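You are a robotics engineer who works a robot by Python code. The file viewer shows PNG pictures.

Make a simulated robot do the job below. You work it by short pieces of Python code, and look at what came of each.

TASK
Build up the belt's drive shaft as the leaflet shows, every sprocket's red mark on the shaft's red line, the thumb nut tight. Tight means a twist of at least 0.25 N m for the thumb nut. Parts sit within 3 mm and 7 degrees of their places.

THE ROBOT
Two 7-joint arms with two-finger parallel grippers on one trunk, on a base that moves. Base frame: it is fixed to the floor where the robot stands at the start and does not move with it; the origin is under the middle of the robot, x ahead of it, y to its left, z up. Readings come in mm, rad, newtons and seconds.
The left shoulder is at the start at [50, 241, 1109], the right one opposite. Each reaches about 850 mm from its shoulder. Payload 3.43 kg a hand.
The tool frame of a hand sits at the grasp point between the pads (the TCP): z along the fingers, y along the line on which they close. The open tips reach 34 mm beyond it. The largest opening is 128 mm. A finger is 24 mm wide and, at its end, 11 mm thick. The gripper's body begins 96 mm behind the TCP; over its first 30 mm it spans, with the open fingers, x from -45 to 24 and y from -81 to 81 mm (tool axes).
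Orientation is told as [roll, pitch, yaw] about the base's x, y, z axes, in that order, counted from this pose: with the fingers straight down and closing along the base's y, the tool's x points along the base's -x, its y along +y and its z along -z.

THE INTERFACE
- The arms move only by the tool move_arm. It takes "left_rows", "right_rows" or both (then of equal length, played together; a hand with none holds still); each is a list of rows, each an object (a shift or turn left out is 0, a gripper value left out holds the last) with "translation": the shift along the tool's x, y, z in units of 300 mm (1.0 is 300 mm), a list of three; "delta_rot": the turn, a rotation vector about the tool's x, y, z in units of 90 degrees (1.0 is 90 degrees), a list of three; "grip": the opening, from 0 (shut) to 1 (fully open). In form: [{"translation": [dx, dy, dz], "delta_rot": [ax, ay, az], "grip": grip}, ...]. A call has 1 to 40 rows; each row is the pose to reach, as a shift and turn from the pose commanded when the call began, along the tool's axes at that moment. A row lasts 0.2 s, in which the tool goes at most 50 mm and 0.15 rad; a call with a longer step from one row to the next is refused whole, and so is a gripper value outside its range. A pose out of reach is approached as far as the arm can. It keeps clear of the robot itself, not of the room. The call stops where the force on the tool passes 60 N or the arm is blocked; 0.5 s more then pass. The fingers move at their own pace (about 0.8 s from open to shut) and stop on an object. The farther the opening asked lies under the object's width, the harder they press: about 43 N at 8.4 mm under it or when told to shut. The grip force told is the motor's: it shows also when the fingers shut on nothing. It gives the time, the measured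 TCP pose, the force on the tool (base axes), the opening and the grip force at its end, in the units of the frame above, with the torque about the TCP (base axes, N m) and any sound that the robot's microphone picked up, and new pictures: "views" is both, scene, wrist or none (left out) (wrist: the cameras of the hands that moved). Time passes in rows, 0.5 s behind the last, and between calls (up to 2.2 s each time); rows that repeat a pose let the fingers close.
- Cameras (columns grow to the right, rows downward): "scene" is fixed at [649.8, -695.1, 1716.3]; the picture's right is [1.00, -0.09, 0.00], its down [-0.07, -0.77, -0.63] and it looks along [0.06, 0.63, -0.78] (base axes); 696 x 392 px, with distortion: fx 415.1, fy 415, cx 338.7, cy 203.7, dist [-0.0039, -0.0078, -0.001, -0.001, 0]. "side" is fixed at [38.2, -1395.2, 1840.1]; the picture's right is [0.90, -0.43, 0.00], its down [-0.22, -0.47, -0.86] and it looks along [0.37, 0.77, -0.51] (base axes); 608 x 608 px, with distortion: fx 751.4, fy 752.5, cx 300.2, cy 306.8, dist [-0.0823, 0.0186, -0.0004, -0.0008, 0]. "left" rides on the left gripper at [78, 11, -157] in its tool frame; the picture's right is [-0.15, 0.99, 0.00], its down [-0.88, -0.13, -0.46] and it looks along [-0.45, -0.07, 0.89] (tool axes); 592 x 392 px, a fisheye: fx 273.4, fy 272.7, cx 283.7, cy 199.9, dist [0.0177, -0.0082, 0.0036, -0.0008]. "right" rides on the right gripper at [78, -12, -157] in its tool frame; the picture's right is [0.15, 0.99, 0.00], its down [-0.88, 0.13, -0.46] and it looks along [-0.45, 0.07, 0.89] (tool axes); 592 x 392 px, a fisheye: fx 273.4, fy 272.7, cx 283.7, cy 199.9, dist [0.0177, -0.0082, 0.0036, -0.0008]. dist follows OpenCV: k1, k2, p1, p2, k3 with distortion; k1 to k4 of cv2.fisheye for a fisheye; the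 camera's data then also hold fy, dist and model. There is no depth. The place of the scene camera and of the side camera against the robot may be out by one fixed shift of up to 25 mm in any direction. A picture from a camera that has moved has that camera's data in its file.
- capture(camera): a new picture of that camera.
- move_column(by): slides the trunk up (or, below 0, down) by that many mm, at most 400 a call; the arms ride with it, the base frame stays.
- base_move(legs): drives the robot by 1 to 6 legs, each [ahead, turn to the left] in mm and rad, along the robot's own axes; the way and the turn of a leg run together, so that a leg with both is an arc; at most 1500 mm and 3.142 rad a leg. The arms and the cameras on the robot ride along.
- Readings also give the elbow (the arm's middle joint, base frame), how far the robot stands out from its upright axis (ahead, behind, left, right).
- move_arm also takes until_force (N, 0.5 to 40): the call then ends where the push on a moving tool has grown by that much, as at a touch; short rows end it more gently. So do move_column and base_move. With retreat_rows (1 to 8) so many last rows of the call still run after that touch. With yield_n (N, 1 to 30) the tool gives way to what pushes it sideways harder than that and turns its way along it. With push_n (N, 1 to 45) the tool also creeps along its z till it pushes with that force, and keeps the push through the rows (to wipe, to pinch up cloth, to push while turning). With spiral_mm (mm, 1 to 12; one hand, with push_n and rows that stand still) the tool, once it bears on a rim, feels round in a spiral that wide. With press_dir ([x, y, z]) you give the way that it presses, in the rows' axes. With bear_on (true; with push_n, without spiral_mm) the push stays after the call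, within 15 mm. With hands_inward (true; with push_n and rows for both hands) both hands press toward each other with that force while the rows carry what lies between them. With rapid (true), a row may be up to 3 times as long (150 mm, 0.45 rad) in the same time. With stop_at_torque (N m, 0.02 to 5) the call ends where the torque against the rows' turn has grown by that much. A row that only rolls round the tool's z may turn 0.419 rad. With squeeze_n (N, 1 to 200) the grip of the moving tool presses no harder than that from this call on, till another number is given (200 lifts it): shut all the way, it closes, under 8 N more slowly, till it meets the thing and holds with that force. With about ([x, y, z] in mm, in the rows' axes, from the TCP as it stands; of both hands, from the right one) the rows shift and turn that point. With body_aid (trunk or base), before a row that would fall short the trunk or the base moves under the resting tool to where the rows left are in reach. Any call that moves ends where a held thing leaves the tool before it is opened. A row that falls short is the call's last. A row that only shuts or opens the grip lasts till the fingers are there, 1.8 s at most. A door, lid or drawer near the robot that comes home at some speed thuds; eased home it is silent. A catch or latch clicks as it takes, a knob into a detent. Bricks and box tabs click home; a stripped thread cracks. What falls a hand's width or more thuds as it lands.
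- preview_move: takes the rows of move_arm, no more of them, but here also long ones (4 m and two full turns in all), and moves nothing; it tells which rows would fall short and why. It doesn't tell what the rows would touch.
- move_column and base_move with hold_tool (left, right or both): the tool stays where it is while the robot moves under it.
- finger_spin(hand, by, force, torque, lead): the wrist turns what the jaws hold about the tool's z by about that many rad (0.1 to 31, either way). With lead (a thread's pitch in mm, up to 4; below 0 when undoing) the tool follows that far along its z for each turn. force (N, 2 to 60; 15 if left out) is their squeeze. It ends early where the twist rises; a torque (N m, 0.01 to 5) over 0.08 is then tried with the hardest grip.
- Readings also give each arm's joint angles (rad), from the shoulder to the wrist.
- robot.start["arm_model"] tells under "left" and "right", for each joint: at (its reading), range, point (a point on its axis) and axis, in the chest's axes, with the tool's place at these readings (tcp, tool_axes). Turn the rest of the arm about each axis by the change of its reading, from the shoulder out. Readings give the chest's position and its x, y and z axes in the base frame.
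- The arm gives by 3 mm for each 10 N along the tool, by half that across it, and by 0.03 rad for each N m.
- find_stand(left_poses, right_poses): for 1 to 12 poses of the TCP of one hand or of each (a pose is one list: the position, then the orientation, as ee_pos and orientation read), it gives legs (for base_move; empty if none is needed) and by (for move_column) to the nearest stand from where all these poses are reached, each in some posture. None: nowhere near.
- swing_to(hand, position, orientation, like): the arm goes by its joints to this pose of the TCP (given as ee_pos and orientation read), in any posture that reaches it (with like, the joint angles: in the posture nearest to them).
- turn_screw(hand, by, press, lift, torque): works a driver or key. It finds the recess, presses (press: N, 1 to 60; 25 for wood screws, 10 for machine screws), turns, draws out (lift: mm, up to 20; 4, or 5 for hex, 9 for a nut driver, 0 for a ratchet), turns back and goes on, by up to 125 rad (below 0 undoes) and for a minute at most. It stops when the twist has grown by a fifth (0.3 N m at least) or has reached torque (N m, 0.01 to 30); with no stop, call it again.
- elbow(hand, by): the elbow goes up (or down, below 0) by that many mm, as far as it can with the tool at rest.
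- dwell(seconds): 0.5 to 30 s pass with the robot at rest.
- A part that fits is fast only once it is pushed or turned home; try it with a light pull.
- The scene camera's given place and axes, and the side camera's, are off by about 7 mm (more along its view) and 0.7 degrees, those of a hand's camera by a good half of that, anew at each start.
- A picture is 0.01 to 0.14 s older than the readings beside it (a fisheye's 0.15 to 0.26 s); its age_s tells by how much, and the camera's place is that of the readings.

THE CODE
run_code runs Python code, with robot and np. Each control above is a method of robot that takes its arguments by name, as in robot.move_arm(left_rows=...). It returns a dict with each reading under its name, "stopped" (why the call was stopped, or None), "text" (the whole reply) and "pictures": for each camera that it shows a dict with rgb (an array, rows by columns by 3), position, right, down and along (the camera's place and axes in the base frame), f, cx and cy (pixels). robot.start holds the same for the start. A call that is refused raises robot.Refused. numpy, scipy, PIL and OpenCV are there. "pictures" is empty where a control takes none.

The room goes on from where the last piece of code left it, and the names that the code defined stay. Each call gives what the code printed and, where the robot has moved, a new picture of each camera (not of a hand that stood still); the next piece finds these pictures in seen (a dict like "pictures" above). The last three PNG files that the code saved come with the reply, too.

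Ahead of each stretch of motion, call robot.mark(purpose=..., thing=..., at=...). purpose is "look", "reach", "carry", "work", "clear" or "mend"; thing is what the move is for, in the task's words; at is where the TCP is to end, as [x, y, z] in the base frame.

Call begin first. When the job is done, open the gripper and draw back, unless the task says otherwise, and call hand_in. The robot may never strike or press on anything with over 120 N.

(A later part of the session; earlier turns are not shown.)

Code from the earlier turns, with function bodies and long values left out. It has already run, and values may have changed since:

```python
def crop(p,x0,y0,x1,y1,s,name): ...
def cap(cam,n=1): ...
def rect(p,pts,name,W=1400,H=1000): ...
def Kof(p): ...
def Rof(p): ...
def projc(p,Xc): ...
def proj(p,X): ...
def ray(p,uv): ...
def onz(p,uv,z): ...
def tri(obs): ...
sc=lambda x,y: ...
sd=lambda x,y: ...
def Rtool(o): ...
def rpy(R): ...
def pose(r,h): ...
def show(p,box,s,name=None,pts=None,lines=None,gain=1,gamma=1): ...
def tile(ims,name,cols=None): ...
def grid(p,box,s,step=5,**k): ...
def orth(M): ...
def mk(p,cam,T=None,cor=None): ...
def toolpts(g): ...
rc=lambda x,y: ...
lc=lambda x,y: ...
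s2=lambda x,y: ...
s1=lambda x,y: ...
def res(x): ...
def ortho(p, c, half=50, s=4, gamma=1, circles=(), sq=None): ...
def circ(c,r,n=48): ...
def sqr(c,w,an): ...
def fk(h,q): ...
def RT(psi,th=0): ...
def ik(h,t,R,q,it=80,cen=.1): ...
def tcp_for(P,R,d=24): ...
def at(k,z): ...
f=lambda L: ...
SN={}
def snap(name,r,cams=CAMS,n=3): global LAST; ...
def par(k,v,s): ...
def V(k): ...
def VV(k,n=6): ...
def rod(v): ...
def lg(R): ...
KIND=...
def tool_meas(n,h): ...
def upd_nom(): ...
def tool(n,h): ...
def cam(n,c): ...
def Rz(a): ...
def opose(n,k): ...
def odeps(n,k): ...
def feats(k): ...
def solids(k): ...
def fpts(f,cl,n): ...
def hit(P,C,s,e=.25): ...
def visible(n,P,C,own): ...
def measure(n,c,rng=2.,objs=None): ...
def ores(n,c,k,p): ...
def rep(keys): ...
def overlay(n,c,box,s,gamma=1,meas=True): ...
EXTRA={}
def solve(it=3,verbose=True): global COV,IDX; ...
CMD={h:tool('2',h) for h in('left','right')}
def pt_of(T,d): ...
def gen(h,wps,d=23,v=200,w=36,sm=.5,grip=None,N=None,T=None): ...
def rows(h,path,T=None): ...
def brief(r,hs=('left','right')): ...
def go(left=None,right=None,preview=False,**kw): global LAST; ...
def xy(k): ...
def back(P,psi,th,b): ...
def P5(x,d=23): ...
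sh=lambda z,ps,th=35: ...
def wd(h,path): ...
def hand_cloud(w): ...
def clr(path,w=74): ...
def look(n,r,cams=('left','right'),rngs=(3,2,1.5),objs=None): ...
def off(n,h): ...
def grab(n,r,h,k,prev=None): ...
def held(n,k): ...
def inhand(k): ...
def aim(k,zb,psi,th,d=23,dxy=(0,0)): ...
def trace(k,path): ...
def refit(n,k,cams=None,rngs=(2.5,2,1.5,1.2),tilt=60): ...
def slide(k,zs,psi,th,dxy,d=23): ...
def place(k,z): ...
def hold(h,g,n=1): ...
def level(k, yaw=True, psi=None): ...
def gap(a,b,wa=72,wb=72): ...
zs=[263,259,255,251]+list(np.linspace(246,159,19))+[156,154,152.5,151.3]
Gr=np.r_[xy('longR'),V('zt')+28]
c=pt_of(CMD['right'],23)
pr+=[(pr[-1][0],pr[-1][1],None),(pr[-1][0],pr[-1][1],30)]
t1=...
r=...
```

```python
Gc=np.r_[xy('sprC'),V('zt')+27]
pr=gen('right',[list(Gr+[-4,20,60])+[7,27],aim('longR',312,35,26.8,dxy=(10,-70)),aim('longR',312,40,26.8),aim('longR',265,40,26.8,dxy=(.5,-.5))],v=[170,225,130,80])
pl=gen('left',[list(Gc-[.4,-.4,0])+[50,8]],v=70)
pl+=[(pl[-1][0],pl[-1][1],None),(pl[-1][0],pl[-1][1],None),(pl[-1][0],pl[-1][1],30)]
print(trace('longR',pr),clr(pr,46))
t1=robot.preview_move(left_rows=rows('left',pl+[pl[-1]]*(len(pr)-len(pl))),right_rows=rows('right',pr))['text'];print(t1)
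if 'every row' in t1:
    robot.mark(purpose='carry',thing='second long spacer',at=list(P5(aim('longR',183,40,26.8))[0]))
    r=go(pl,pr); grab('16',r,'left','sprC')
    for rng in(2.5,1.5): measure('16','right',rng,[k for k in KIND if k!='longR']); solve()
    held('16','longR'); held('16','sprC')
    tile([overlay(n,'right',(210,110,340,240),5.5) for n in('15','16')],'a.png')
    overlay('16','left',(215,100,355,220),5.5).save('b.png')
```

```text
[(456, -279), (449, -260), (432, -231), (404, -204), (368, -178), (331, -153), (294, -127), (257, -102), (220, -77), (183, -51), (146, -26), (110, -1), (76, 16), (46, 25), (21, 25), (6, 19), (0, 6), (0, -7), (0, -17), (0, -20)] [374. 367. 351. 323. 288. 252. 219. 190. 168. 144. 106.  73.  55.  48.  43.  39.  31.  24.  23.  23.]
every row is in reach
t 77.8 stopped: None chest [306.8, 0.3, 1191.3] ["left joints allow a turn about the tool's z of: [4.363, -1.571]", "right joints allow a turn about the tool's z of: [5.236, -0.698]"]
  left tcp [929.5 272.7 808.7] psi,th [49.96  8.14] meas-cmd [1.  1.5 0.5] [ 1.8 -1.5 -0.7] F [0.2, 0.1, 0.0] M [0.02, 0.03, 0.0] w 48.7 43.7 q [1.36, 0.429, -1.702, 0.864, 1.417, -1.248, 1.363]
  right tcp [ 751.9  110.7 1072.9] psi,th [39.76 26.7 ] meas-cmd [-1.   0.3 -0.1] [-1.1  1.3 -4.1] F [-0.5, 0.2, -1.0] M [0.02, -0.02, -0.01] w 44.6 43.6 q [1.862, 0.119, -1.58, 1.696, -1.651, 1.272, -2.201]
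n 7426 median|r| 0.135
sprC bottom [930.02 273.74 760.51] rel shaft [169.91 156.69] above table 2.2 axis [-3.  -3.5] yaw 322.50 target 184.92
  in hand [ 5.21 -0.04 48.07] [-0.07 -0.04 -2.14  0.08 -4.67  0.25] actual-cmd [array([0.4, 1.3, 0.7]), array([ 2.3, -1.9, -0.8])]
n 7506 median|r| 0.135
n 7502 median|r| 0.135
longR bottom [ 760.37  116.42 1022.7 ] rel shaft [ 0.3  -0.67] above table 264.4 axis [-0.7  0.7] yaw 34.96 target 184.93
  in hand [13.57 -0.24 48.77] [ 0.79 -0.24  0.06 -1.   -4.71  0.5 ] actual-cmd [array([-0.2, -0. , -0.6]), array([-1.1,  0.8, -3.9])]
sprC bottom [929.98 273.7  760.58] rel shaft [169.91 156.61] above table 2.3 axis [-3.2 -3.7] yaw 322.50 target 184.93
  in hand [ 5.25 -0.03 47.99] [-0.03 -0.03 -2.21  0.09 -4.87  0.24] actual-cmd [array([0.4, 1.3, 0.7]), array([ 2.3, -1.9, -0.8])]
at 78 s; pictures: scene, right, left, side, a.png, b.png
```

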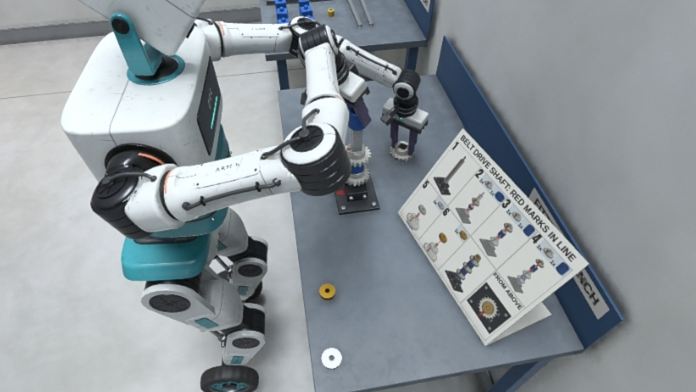

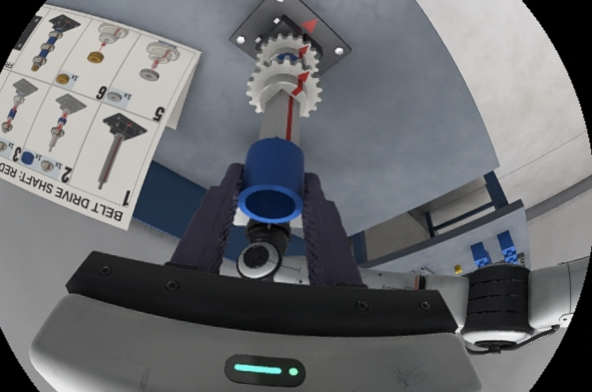

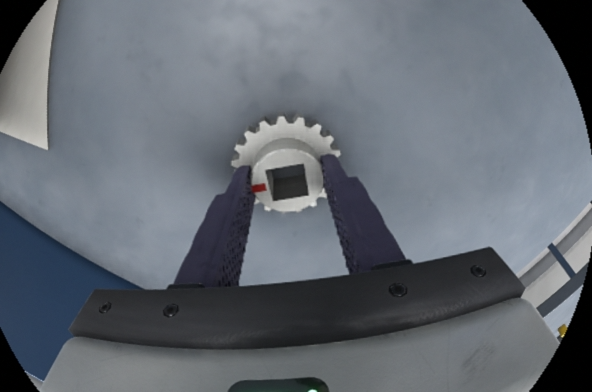

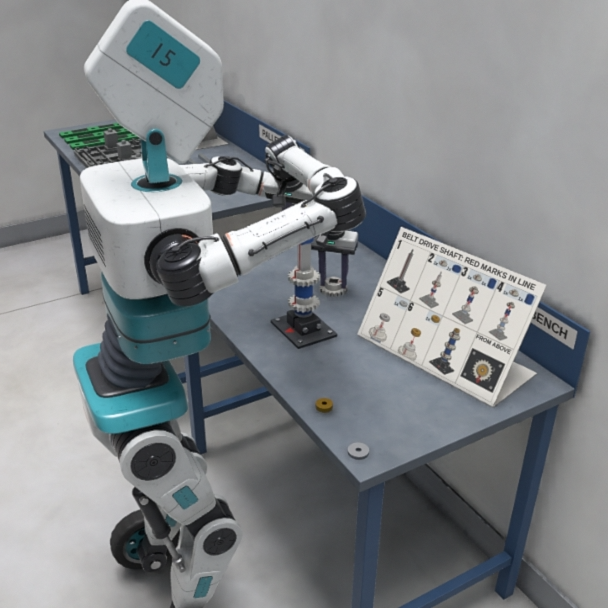

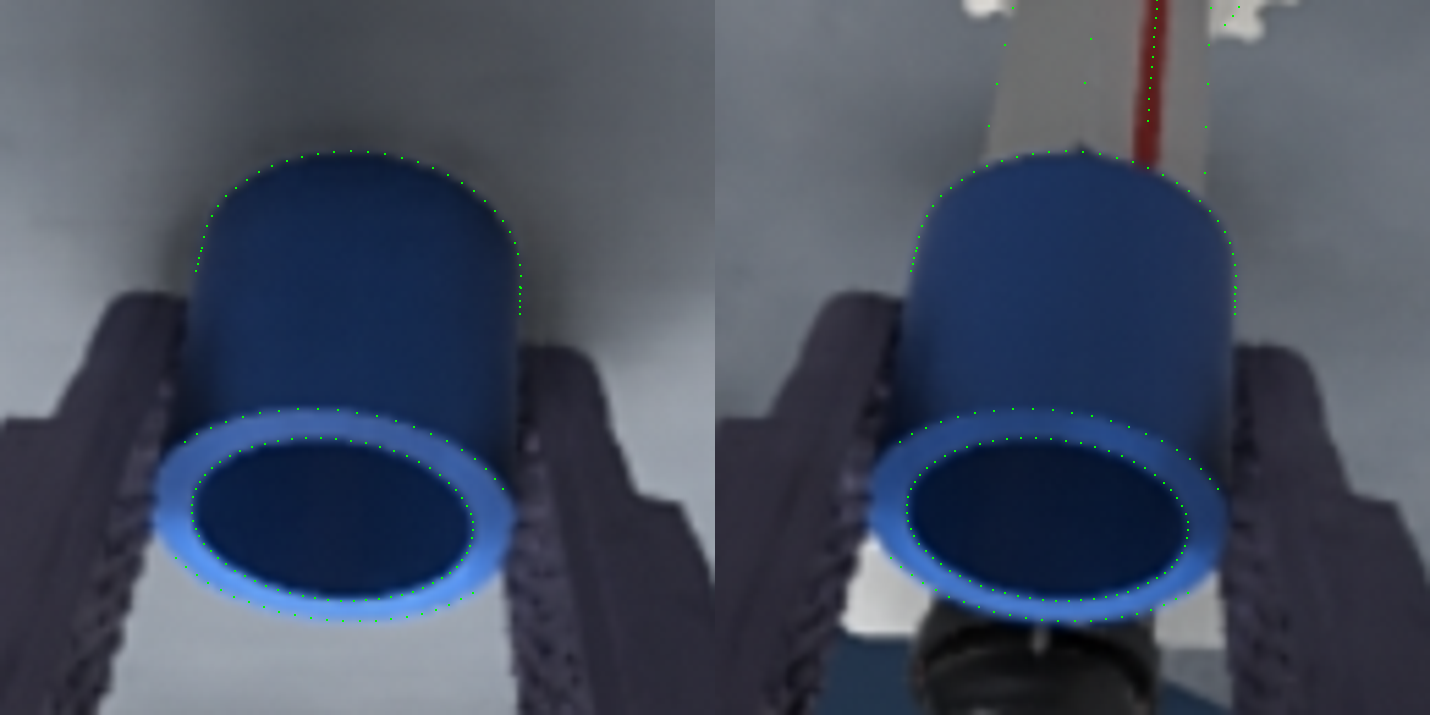

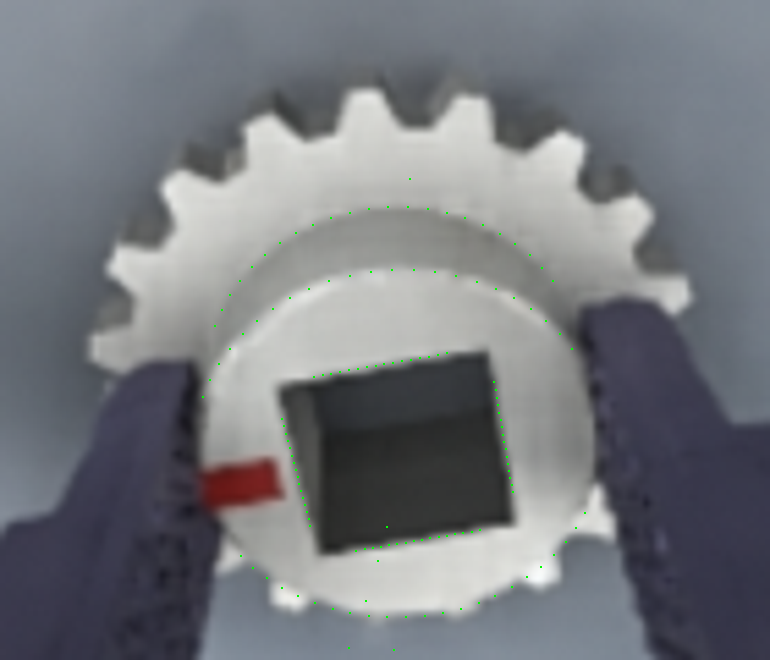

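```python
def ontable(n,k):
    st=SN[n]['st'][k]
    def f():
        t,R=opose(n,k); return np.r_[(t[2]-V('zt'))/.15,R[:2,2]/.003]
    EXTRA['tab'+k]=([f'{st[2]}{i}' for i in range(6)]+[f'T_{n}_{st[1]}{i}' for i in range(6)]+['zt'],f)
ontable('16','sprC'); solve(); held('16','sprC')
zs=[262,258,254,250]+list(np.linspace(245.5,189,13))+[186,184,182.5,181.3]
r=go(None,slide('longR',zs,40,26.8,(.4,-.3)),until_force=10)
look('17',r,('right',)); held('17','longR')
overlay('17','right',(195,50,355,290),4.5).save('a.png')
```

```text
n 7502 median|r| 0.136
sprC bottom [930.42 274.13 758.47] rel shaft [170.35 157.04] above table 0.1 axis [-0.1 -0.2] yaw 322.48 target 184.93
  in hand [ 4.85 -0.09 49.51] [-0.43 -0.09 -0.7   0.02 -0.25  0.7 ] actual-cmd [array([0.4, 1.3, 0. ]), array([ 2.3, -1.8, -0.8])]
t 82.2 stopped: None chest [306.6, 0.3, 1191.3] ["right joints allow a turn about the tool's z of: [5.76, -0.873]"]
  right tcp [752.8 112.1 992.5] psi,th [39.79 26.87] meas-cmd [0.1 1.5 3.2] [ 1.5 -0.4 -3.7] F [-0.4, -0.2, 3.2] M [0.05, -0.07, 0.01] w 44.6 42.7 q [1.738, 0.11, -1.703, 1.74, -1.824, 1.164, -2.115]
n 7600 median|r| 0.136
longR bottom [760.26 117.13 941.61] rel shaft [ 0.21 -0.03] above table 183.2 axis [-1.6 -1. ] yaw 35.06 target 184.91
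  in hand [13.63 -0.26 48.68] [ 0.85 -0.26 -0.04 -1.31 -4.6   0.66] actual-cmd [array([-0.2,  0.4,  1.9]), array([ 0.5, -0.3, -2.1])]
at 82 s; pictures: scene, right, side, a.png
```

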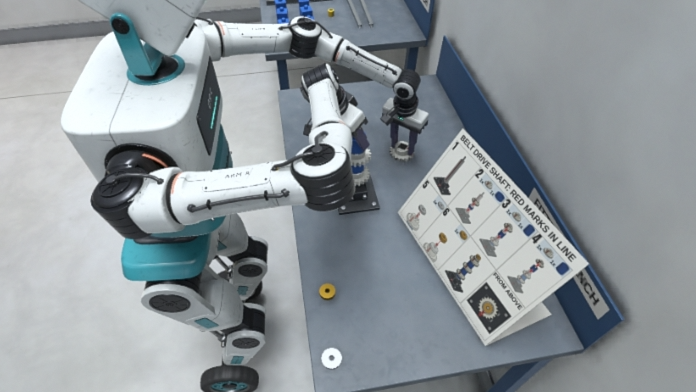

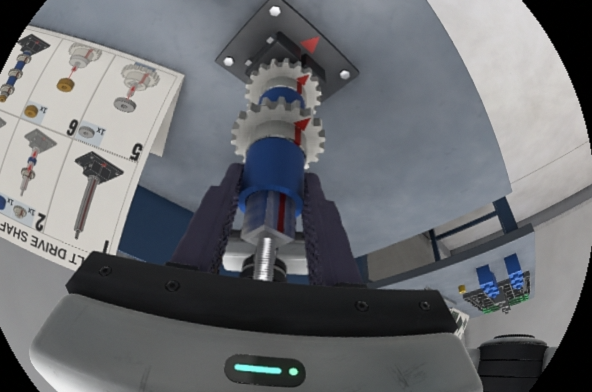

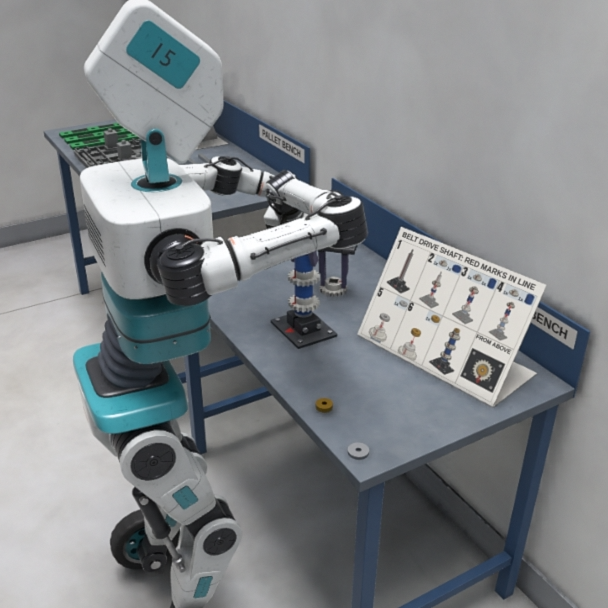

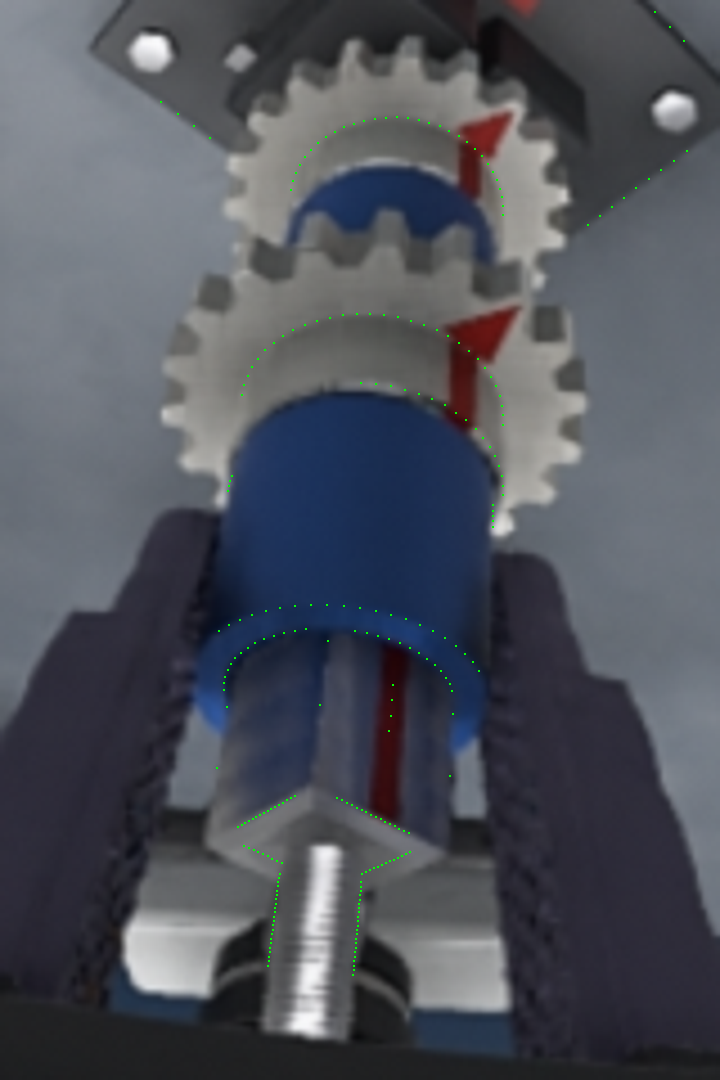

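```python
Gw=np.r_[xy('wash'),V('zt')+12.3]
c=pt_of(CMD['right'],23)
pr=gen('right',[[c[0]-36,c[1]-48,c[2]+16,39,26],list(Gw+[0,2,40])+[0,0]],v=[130,210],w=38,grip=68)
ps,th=level('sprC'); print(ps,th)
pl=gen('left',[list(Gc+[-5,-3,60])+[40,8],aim('sprC',314,ps+18,th,dxy=(52,50)),aim('sprC',314,ps,th),aim('sprC',265,ps,th,dxy=(-1.1,-.2))],v=[160,220,125,80],w=40)
pr2=pr+[pr[-1]]*(len(pl)-len(pr))
print(len(pl),len(pr),clr(pr,68),trace('sprC',pl),clr(pl,48)); gp=[gap(a,b) for a,b in zip(pl,pr2)]; print(gp)
t1=robot.preview_move(left_rows=rows('left',pl),right_rows=rows('right',pr2))['text'];print(t1)
t2=robot.preview_move(right_rows=rows('right',pr+[P5(x) for x in[list(Gw)+[0,0],list(Gw+[5,25,80])+[3,0],list(Gw+[50,200,200])+[15,0],list(Gw+[90,400,310])+[26,0],sh(1085,30,0),sh(1028,30,0)]]))['text'];print(t2)
if 'every row' in t1 and min(gp)>45 and min(clr(pl,48)[:10])>60:
    robot.mark(purpose='clear',thing='second long spacer',at=list(pr[3][0]))
    r=go(None,hold('right',68)); place('longR',183)
    robot.mark(purpose='carry',thing='third sprocket',at=list(P5(aim('sprC',228,ps,th))[0]))
    r=go(pl,pr); look('18',r); held('18','sprC'); print(level('sprC'),VV('T_18_left'),off('18','right')); rep(['wash_x','wash_y','w_ro','w_ri','w_h','zt'])
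    tile([overlay(n,'left',(215,60,355,220),5.5) for n in('16','18')],'a.png')
```

```text
-87.60425875759223 8.152022283520475
25 17 [ 33.  29.  32.  48.  71.  99. 125. 147. 174. 204. 236. 270. 305. 341. 375. 397. 405.] [(229, -279), (227, -261), (223, -236), (216, -213), (205, -194), (195, -176), (184, -159), (173, -141), (162, -123), (152, -105), (141, -87), (130, -69), (120, -52), (109, -34), (98, -16), (88, 1), (75, 16), (58, 25), (36, 28), (15, 26), (3, 18), (0, 5), (0, -8), (1, -17), (1, -20)] [90. 90. 85. 77. 67. 64. 68. 80. 76. 69. 71. 82. 80. 71. 61. 52. 49. 47. 47. 44. 40. 31. 24. 23. 23.]
[80, 93, 115, 134, 152, 159, 182, 215, 240, 262, 289, 317, 341, 372, 407, 427, 432, 424, 413, 401, 394, 390, 388, 387, 386]
every row is in reach
every row is in reach
t 83.0 stopped: None chest [306.8, 0.3, 1191.2] ['left_mean force: [0.38, 0.24, 0.61]', 'right_mean force: [-0.09, -0.44, 1.79]', "right joints allow a turn about the tool's z of: [5.76, -0.873]"]
  right tcp [752.7 111.1 989.6] psi,th [39.88 26.93] meas-cmd [-0.   0.5  0.3] [ 1.4 -1.7 -2.1] F [-0.3, 0.3, -0.5] M [0.07, 0.0, -0.04] w 67.2 0.0 q [1.737, 0.112, -1.707, 1.742, -1.829, 1.161, -2.114]
t 88.3 stopped: None chest [306.6, 0.4, 1190.7] ["left joints allow a turn about the tool's z of: [2.618, -3.491]", "right joints allow a turn about the tool's z of: [5.411, -0.524]"]
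  left tcp [ 759.8  120.2 1073.4] psi,th [-87.56   8.19] meas-cmd [0.9 1.1 0.3] [-0.8  1.9  0.7] F [0.6, -1.6, -0.9] M [0.0, 0.01, 0.02] w 48.7 42.6 q [1.749, 0.63, -1.438, 1.723, 1.812, -1.651, -0.401]
  right tcp [ 658.1 -363.4  832.9] psi,th [-0.11 -0.06] meas-cmd [-0.8  1.8 -0.9] [-2.  1. -2.] F [-0.8, -0.2, -0.1] M [0.0, 0.02, -0.02] w 67.2 0.0 q [1.616, 1.346, -2.046, 2.066, -1.777, 1.19, -2.379]
n 7815 median|r| 0.135
sprC bottom [ 759.7   117.3  1023.63] rel shaft [-0.33  0.17] above table 265.2 axis [1.9 0.8] yaw 184.79 target 184.91
  in hand [ 4.91 -0.1  49.16] [-0.37 -0.1  -1.04  0.57  0.19  3.32] actual-cmd [array([ 0.9,  0.4, -0.1]), array([-1.3,  1.7,  0.5])]
(np.float64(-87.4533807431535), np.float64(8.178883779121676)) [ 0.002  0.12   0.038 -0.183  0.067  0.021] (array([ 0.198,  2.641, -0.762]), array([-1.837,  0.297, -0.912]))
wash_x 658.76(0.25); wash_y -367.31(0.28); w_ro 22.36(0.06); w_ri 6.50(0.08); w_h 8.19(0.11); zt 758.43(0.28)
at 88 s; pictures: scene, right, left, side, a.png
```

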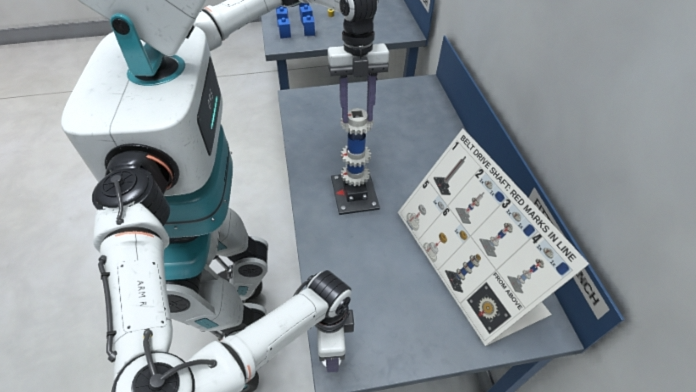

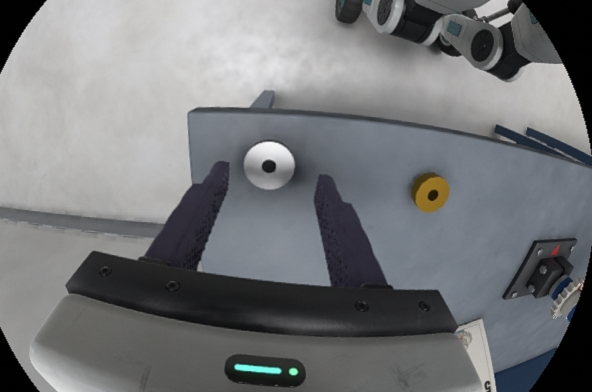

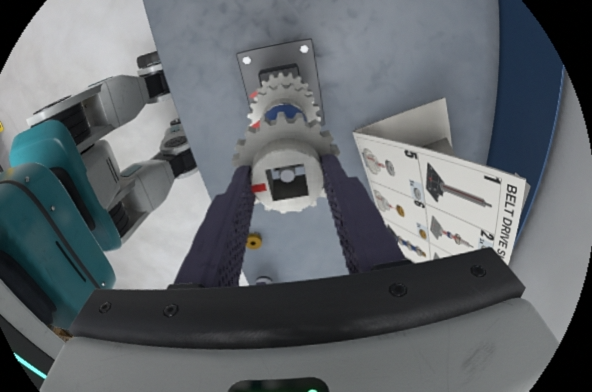

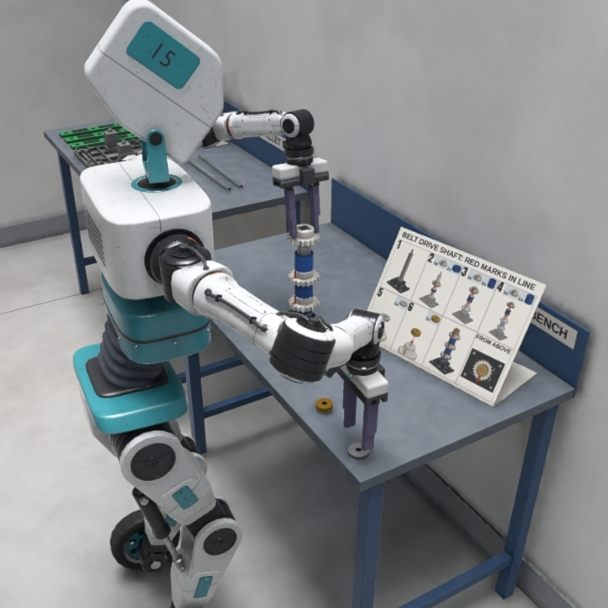

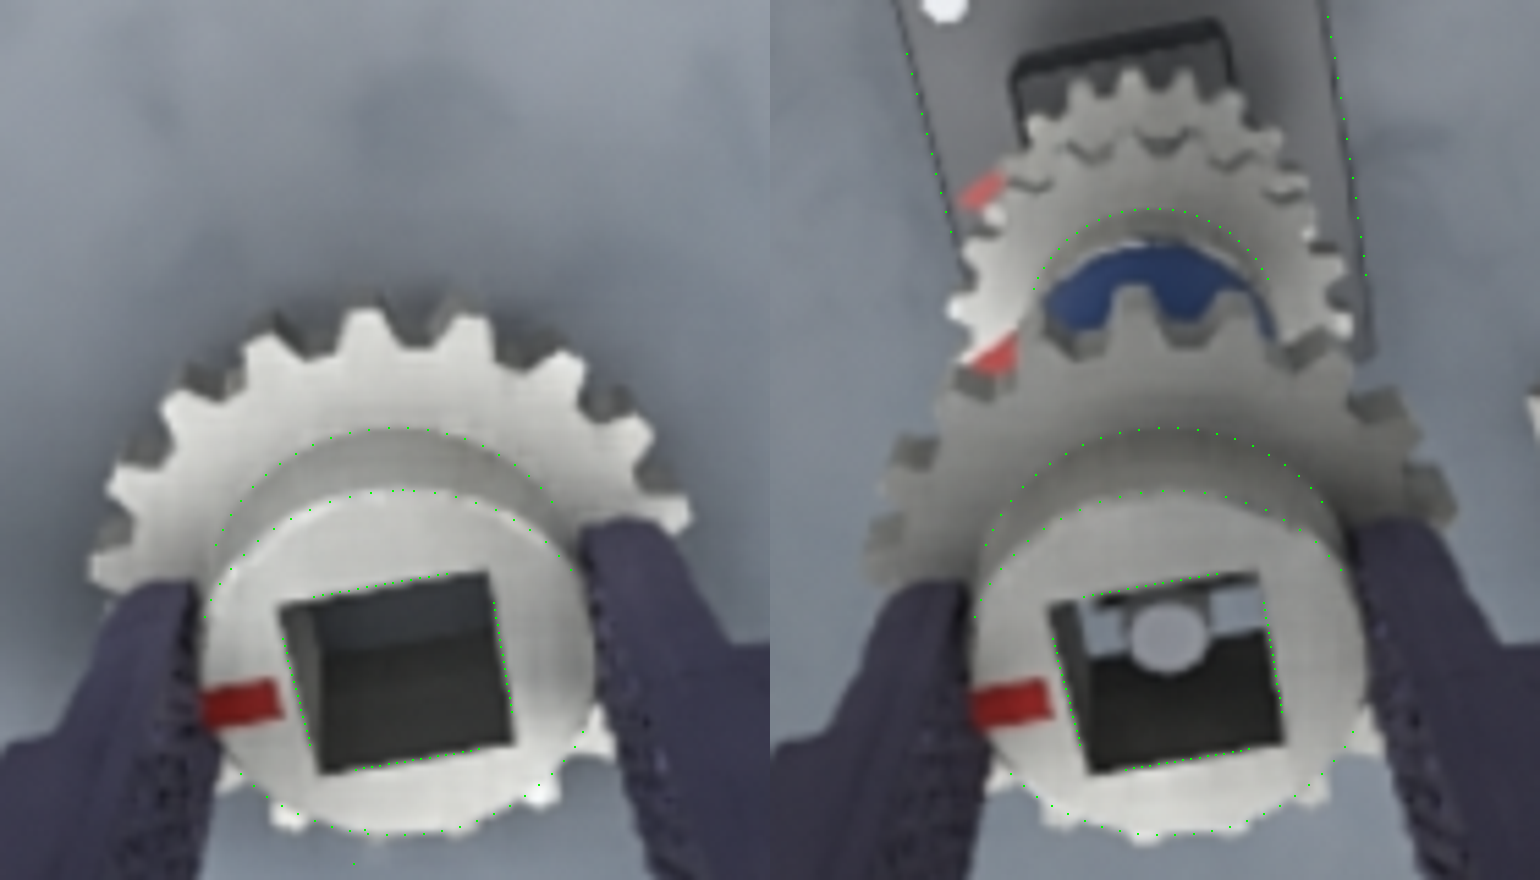

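```python
zs=[262,258,254,250,246,242,238,234,231,229,227.5,226.2]
r=go(slide('sprC',zs,-87.5,8.15,(-1.0,-.2)),until_force=10)
look('19',r,('left',)); held('19','sprC')
tile([overlay('19','left',(205,60,365,240),4.5),overlay('19','side',(260,200,350,335),6)],'a.png')
```

```text
t 91.0 stopped: None chest [306.3, 0.5, 1190.8] ["left joints allow a turn about the tool's z of: [2.618, -3.491]"]
  left tcp [ 759.1  119.7 1037.1] psi,th [-87.65   8.14] meas-cmd [0.1 0.7 3.1] [ 0.3 -2.  -2.6] F [-0.5, 1.4, 4.6] M [0.11, -0.1, 0.01] w 48.7 43.2 q [1.682, 0.644, -1.464, 1.761, 1.745, -1.592, -0.396]
n 7929 median|r| 0.136
sprC bottom [760.15 117.41 986.69] rel shaft [0.14 0.3 ] above table 228.3 axis [-1.8 -1. ] yaw 184.77 target 184.91
  in hand [ 5.01 -0.07 49.01] [-0.27 -0.07 -1.2   0.57 -0.08  2.4 ] actual-cmd [array([1. , 0.3, 1.9]), array([ 0.7, -2.1, -2.7])]
at 91 s; pictures: scene, left, side, a.png
```

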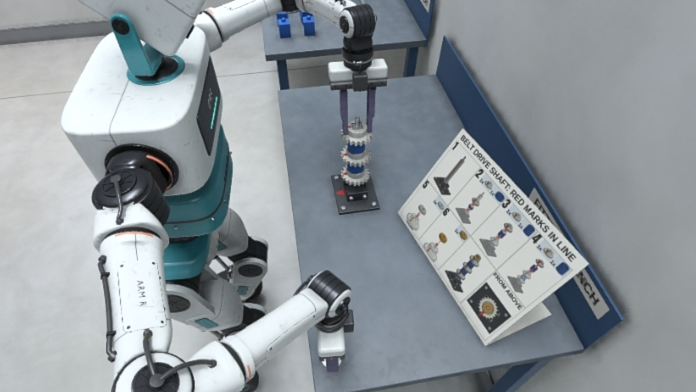

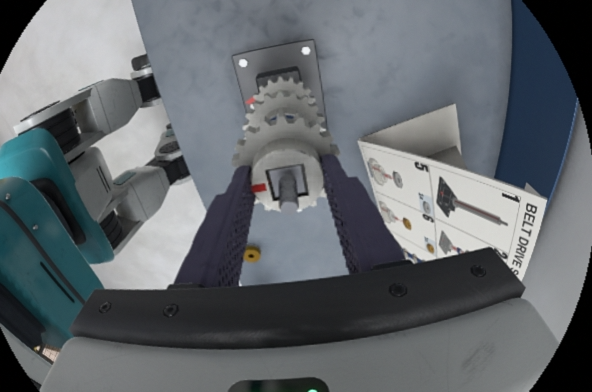

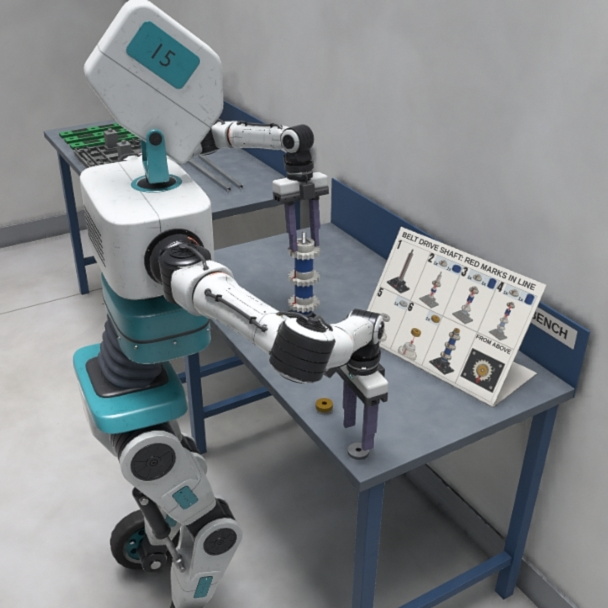

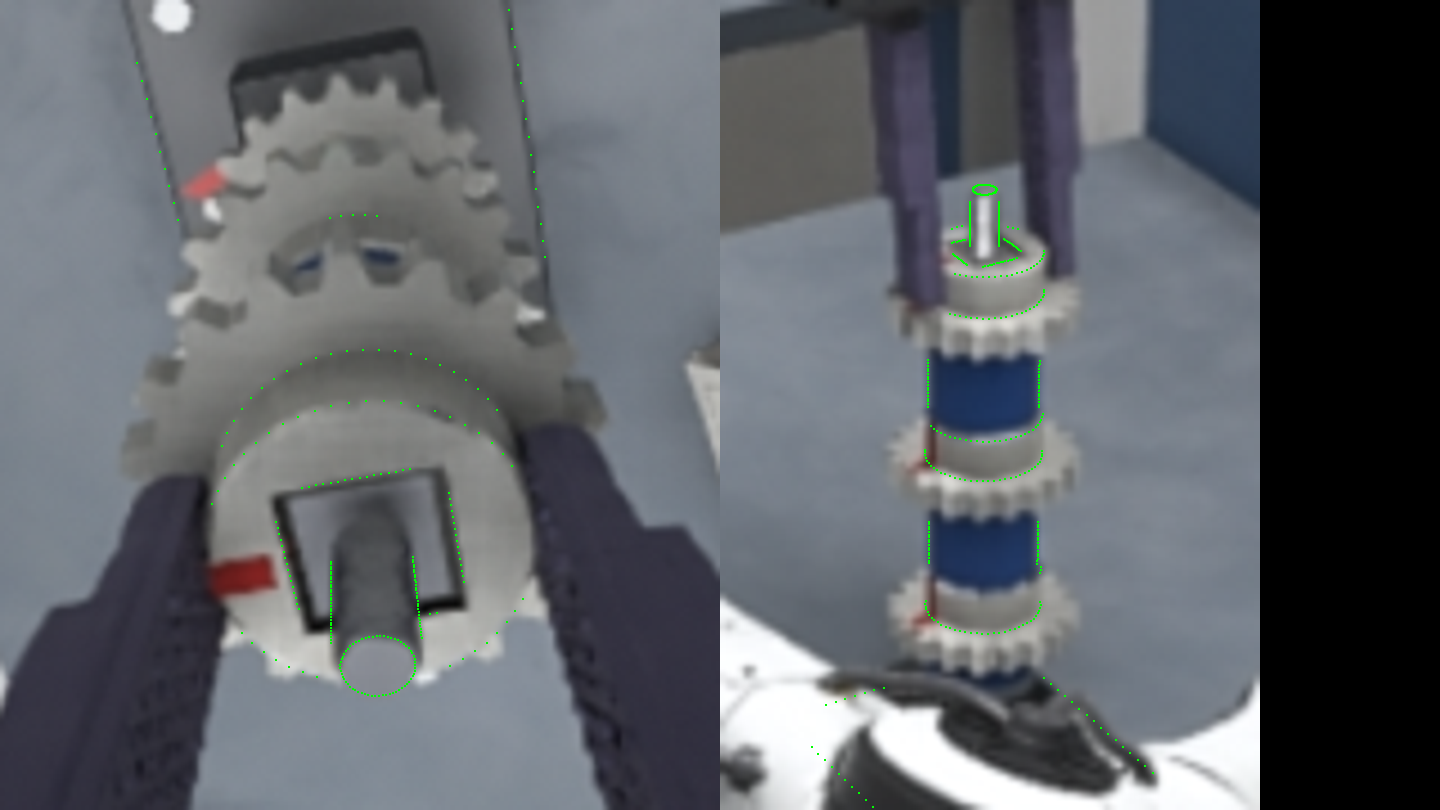

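```python
c=pt_of(CMD['left'],23)
pl=gen('left',[[c[0],c[1]+22,c[2]+42,-87.5,11],[755,265,1080,-88,35]],v=[110,150],grip=74)
Gw=np.r_[xy('wash'),V('zt')+13]
pr=gen('right',[list(Gw-[.1,2.1,0])+[0,0]],v=70,N=len(pl)-2)
pr+=[(pr[-1][0],pr[-1][1],None),(pr[-1][0],pr[-1][1],None),(pr[-1][0],pr[-1][1],30)]
t1=robot.preview_move(left_rows=rows('left',pl))['text'];print(t1,clr(pl,74))
if 'every row' in t1:
    robot.mark(purpose='clear',thing='third sprocket',at=list(pl[-1][0]))
    r=go(hold('left',74)); place('sprC',228)
    robot.mark(purpose='reach',thing='washer',at=list(pr[-1][0]))
    r=go(pl,pr); grab('20',r,'right','wash'); ontable('20','wash')
    for rng in(2.5,1.5): measure('20','left',rng); solve()
    held('20','wash')
    tile([overlay('20','right',(205,100,345,220),5.5),overlay('20','left',(220,90,360,240),5)],'a.png')
```

```text
every row is in reach [ 36.  37.  37.  45.  65.  91. 118. 135. 141.]
t 92.2 stopped: None chest [306.6, 0.4, 1190.7] ['left_mean force: [-0.14, 0.14, 0.38]', 'right_mean force: [0.15, -0.2, 0.08]', "left joints allow a turn about the tool's z of: [2.618, -3.491]"]
  left tcp [ 758.9  119.6 1037.1] psi,th [-87.63   8.14] meas-cmd [-0.1  0.6  3.1] [ 0.4 -3.9 -2.3] F [-0.6, 0.1, 0.1] M [0.0, 0.0, 0.03] w 74.0 0.1 q [1.682, 0.644, -1.464, 1.763, 1.744, -1.592, -0.394]
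t 95.1 stopped: None chest [306.6, 0.4, 1191.1] ["left joints allow a turn about the tool's z of: [2.094, -4.014]", "right joints allow a turn about the tool's z of: [5.411, -0.524]"]
  left tcp [ 755.8  277.2 1099.3] psi,th [-87.93  34.72] meas-cmd [ 1.3 -1.   0.5] [4.8 2.6 1.2] F [-0.8, 0.3, 0.5] M [0.0, 0.02, -0.03] w 74.0 0.0 q [1.567, 1.187, -1.244, 1.649, 2.121, -1.574, -0.983]
  right tcp [ 658.6 -368.7  795.8] psi,th [-0.11 -0.06] meas-cmd [-0.   0.7  1.4] [-2.  1. -2.] F [-0.4, -0.1, -0.1] M [-0.01, -0.03, 0.03] w 43.2 43.6 q [1.527, 1.307, -2.075, 1.998, -1.833, 1.084, -2.379]
n 8029 median|r| 0.136
wash bottom [ 658.77 -368.3   758.56] rel shaft [-101.22 -485.38] above table 0.1 axis [-2.3  1.4] yaw 359.99 target 184.91
  in hand [-0.4   0.39 36.4 ] [ 0.11  0.39 -0.21  1.42 -2.27  0.  ] actual-cmd [array([-0.2,  0.8,  0.5]), array([-1.3,  0.1, -1.6])]
n 8246 median|r| 0.138
n 8242 median|r| 0.137
wash bottom [ 658.77 -368.24  758.53] rel shaft [-101.19 -485.29] above table -0.0 axis [-0.1  0.5] yaw 359.99 target 184.89
  in hand [-0.42  0.4  36.38] [ 0.09  0.4  -0.23  0.64 -0.08  0.  ] actual-cmd [array([-0.3,  0.8,  0.5]), array([-1.2,  0.1, -1.6])]
at 95 s; pictures: scene, right, left, side, a.png
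```

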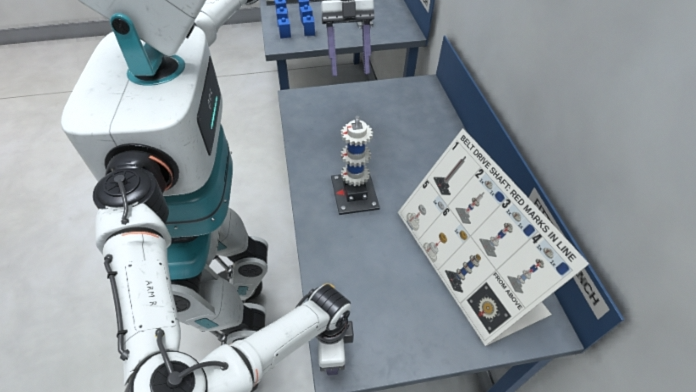

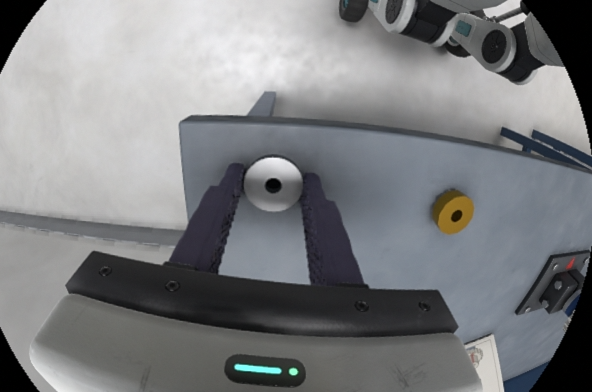

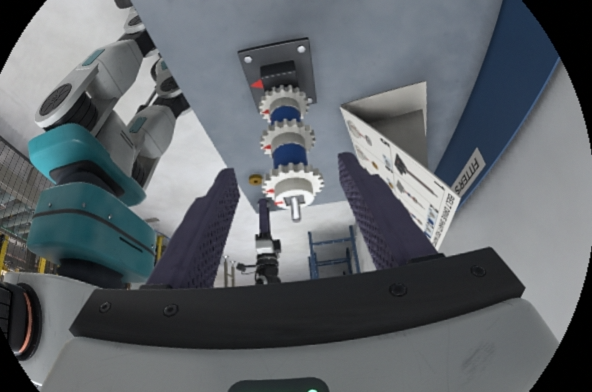

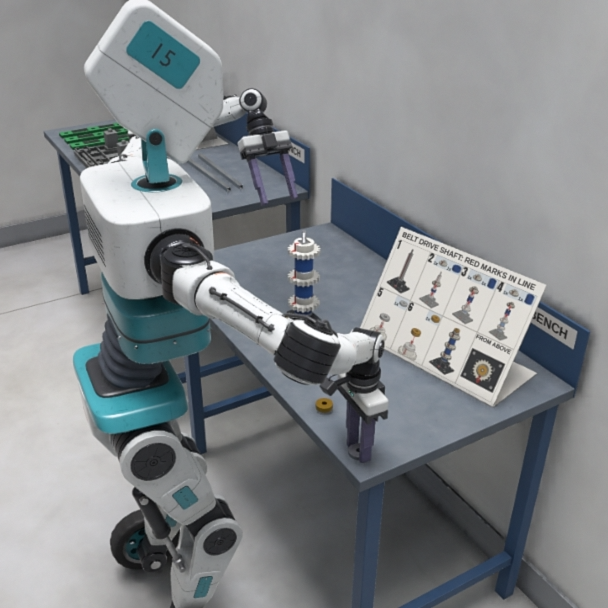

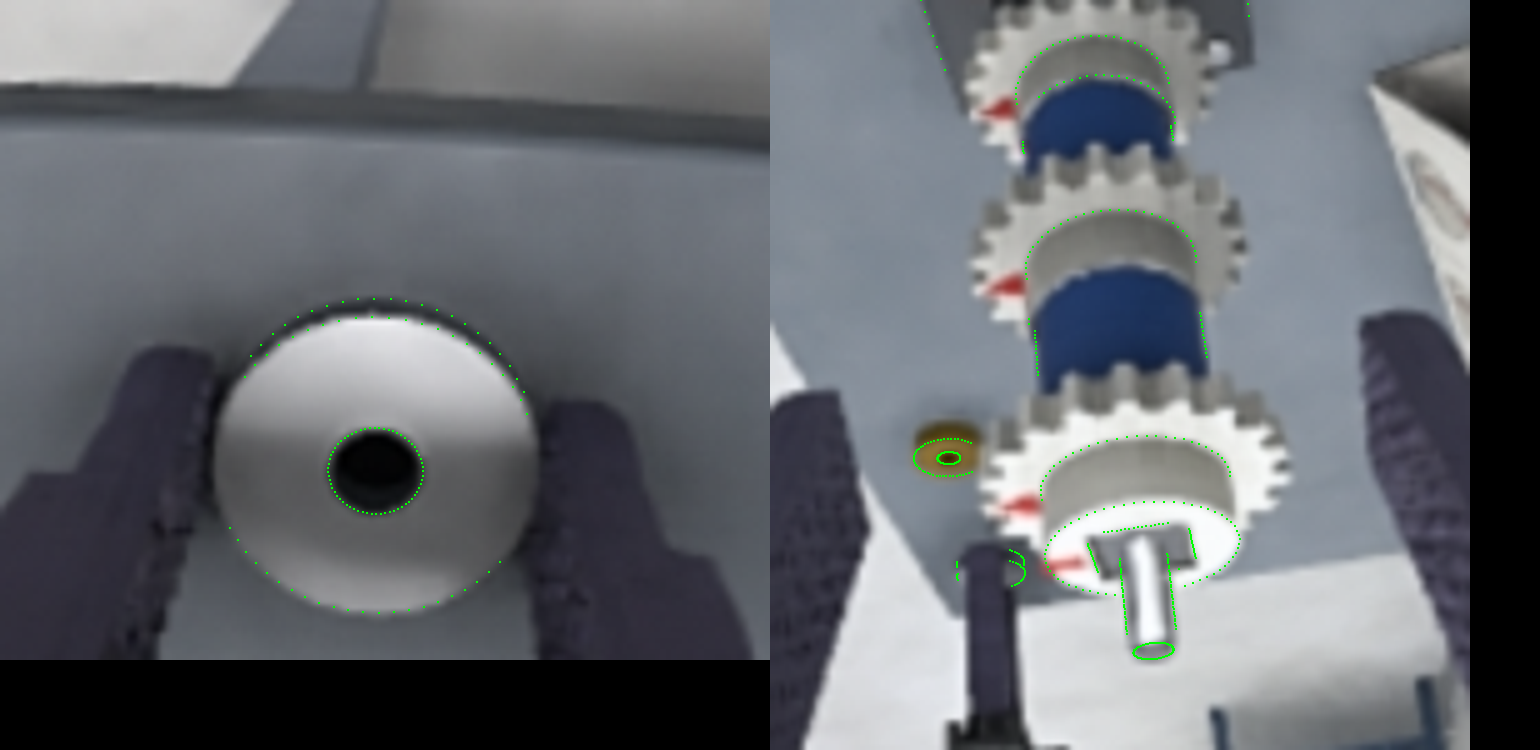

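```python
pr=gen('right',[list(Gw+[6,20,60])+[0,0],aim('wash',312,0,0,dxy=(-14,-70)),aim('wash',310,0,0),aim('wash',292,0,0,dxy=(.4,-.3))],v=[170,225,130,50])
print(trace('wash',pr),gap(pr[-1],CMD['left']),wd('right',pr))
t1=robot.preview_move(right_rows=rows('right',pr))['text'];print(t1)
if 'every row' in t1:
    robot.mark(purpose='carry',thing='washer',at=list(P5(aim('wash',258,0,0))[0]))
    r=go(None,pr); look('21',r,objs=[k for k in KIND if k!='wash']); held('21','wash'); print(VV('T_21_right'))
    tile([overlay(n,'right',(215,120,335,230),6) for n in('20','21')]+[overlay('21','left',(255,170,345,250),8),overlay('21','scene',(320,85,400,160),8)],'a.png',2)
```

```text
[(493, -279), (487, -262), (470, -235), (443, -208), (407, -185), (370, -161), (333, -138), (296, -115), (258, -91), (221, -68), (184, -45), (147, -21), (110, 1), (76, 17), (47, 24), (23, 24), (6, 20), (0, 13), (0, 8), (0, 6)] 86 [362. 354. 343. 334. 329. 331. 338. 350. 368. 389. 414. 442. 472. 500. 523. 541. 553. 556. 555. 554.]
every row is in reach
t 99.4 stopped: None chest [306.7, 0.4, 1190.3] ["right joints allow a turn about the tool's z of: [3.316, -1.047]"]
  right tcp [ 760.2  117.1 1088.1] psi,th [-0.06 -0.06] meas-cmd [0.3 0.8 1.2] [-2.  1. -1.] F [-0.1, -0.9, -0.2] M [0.01, 0.01, 0.02] w 43.2 43.5 q [1.923, -0.215, -1.628, 0.991, -1.211, 1.651, -1.93]
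n 8525 median|r| 0.138
wash bottom [ 760.81  117.4  1050.7 ] rel shaft [0.89 0.42] above table 292.2 axis [0.4 1.8] yaw 359.99 target 184.87
  in hand [-0.4   0.39 36.38] [ 0.1   0.39 -0.22  0.67 -0.11  0.  ] actual-cmd [array([0.5, 0.7, 0.2]), array([-2.5,  0.7, -1.6])]
[-0.42   0.061  0.251 -0.213  0.629 -0.599]
at 99 s; pictures: scene, right, side, a.png
```

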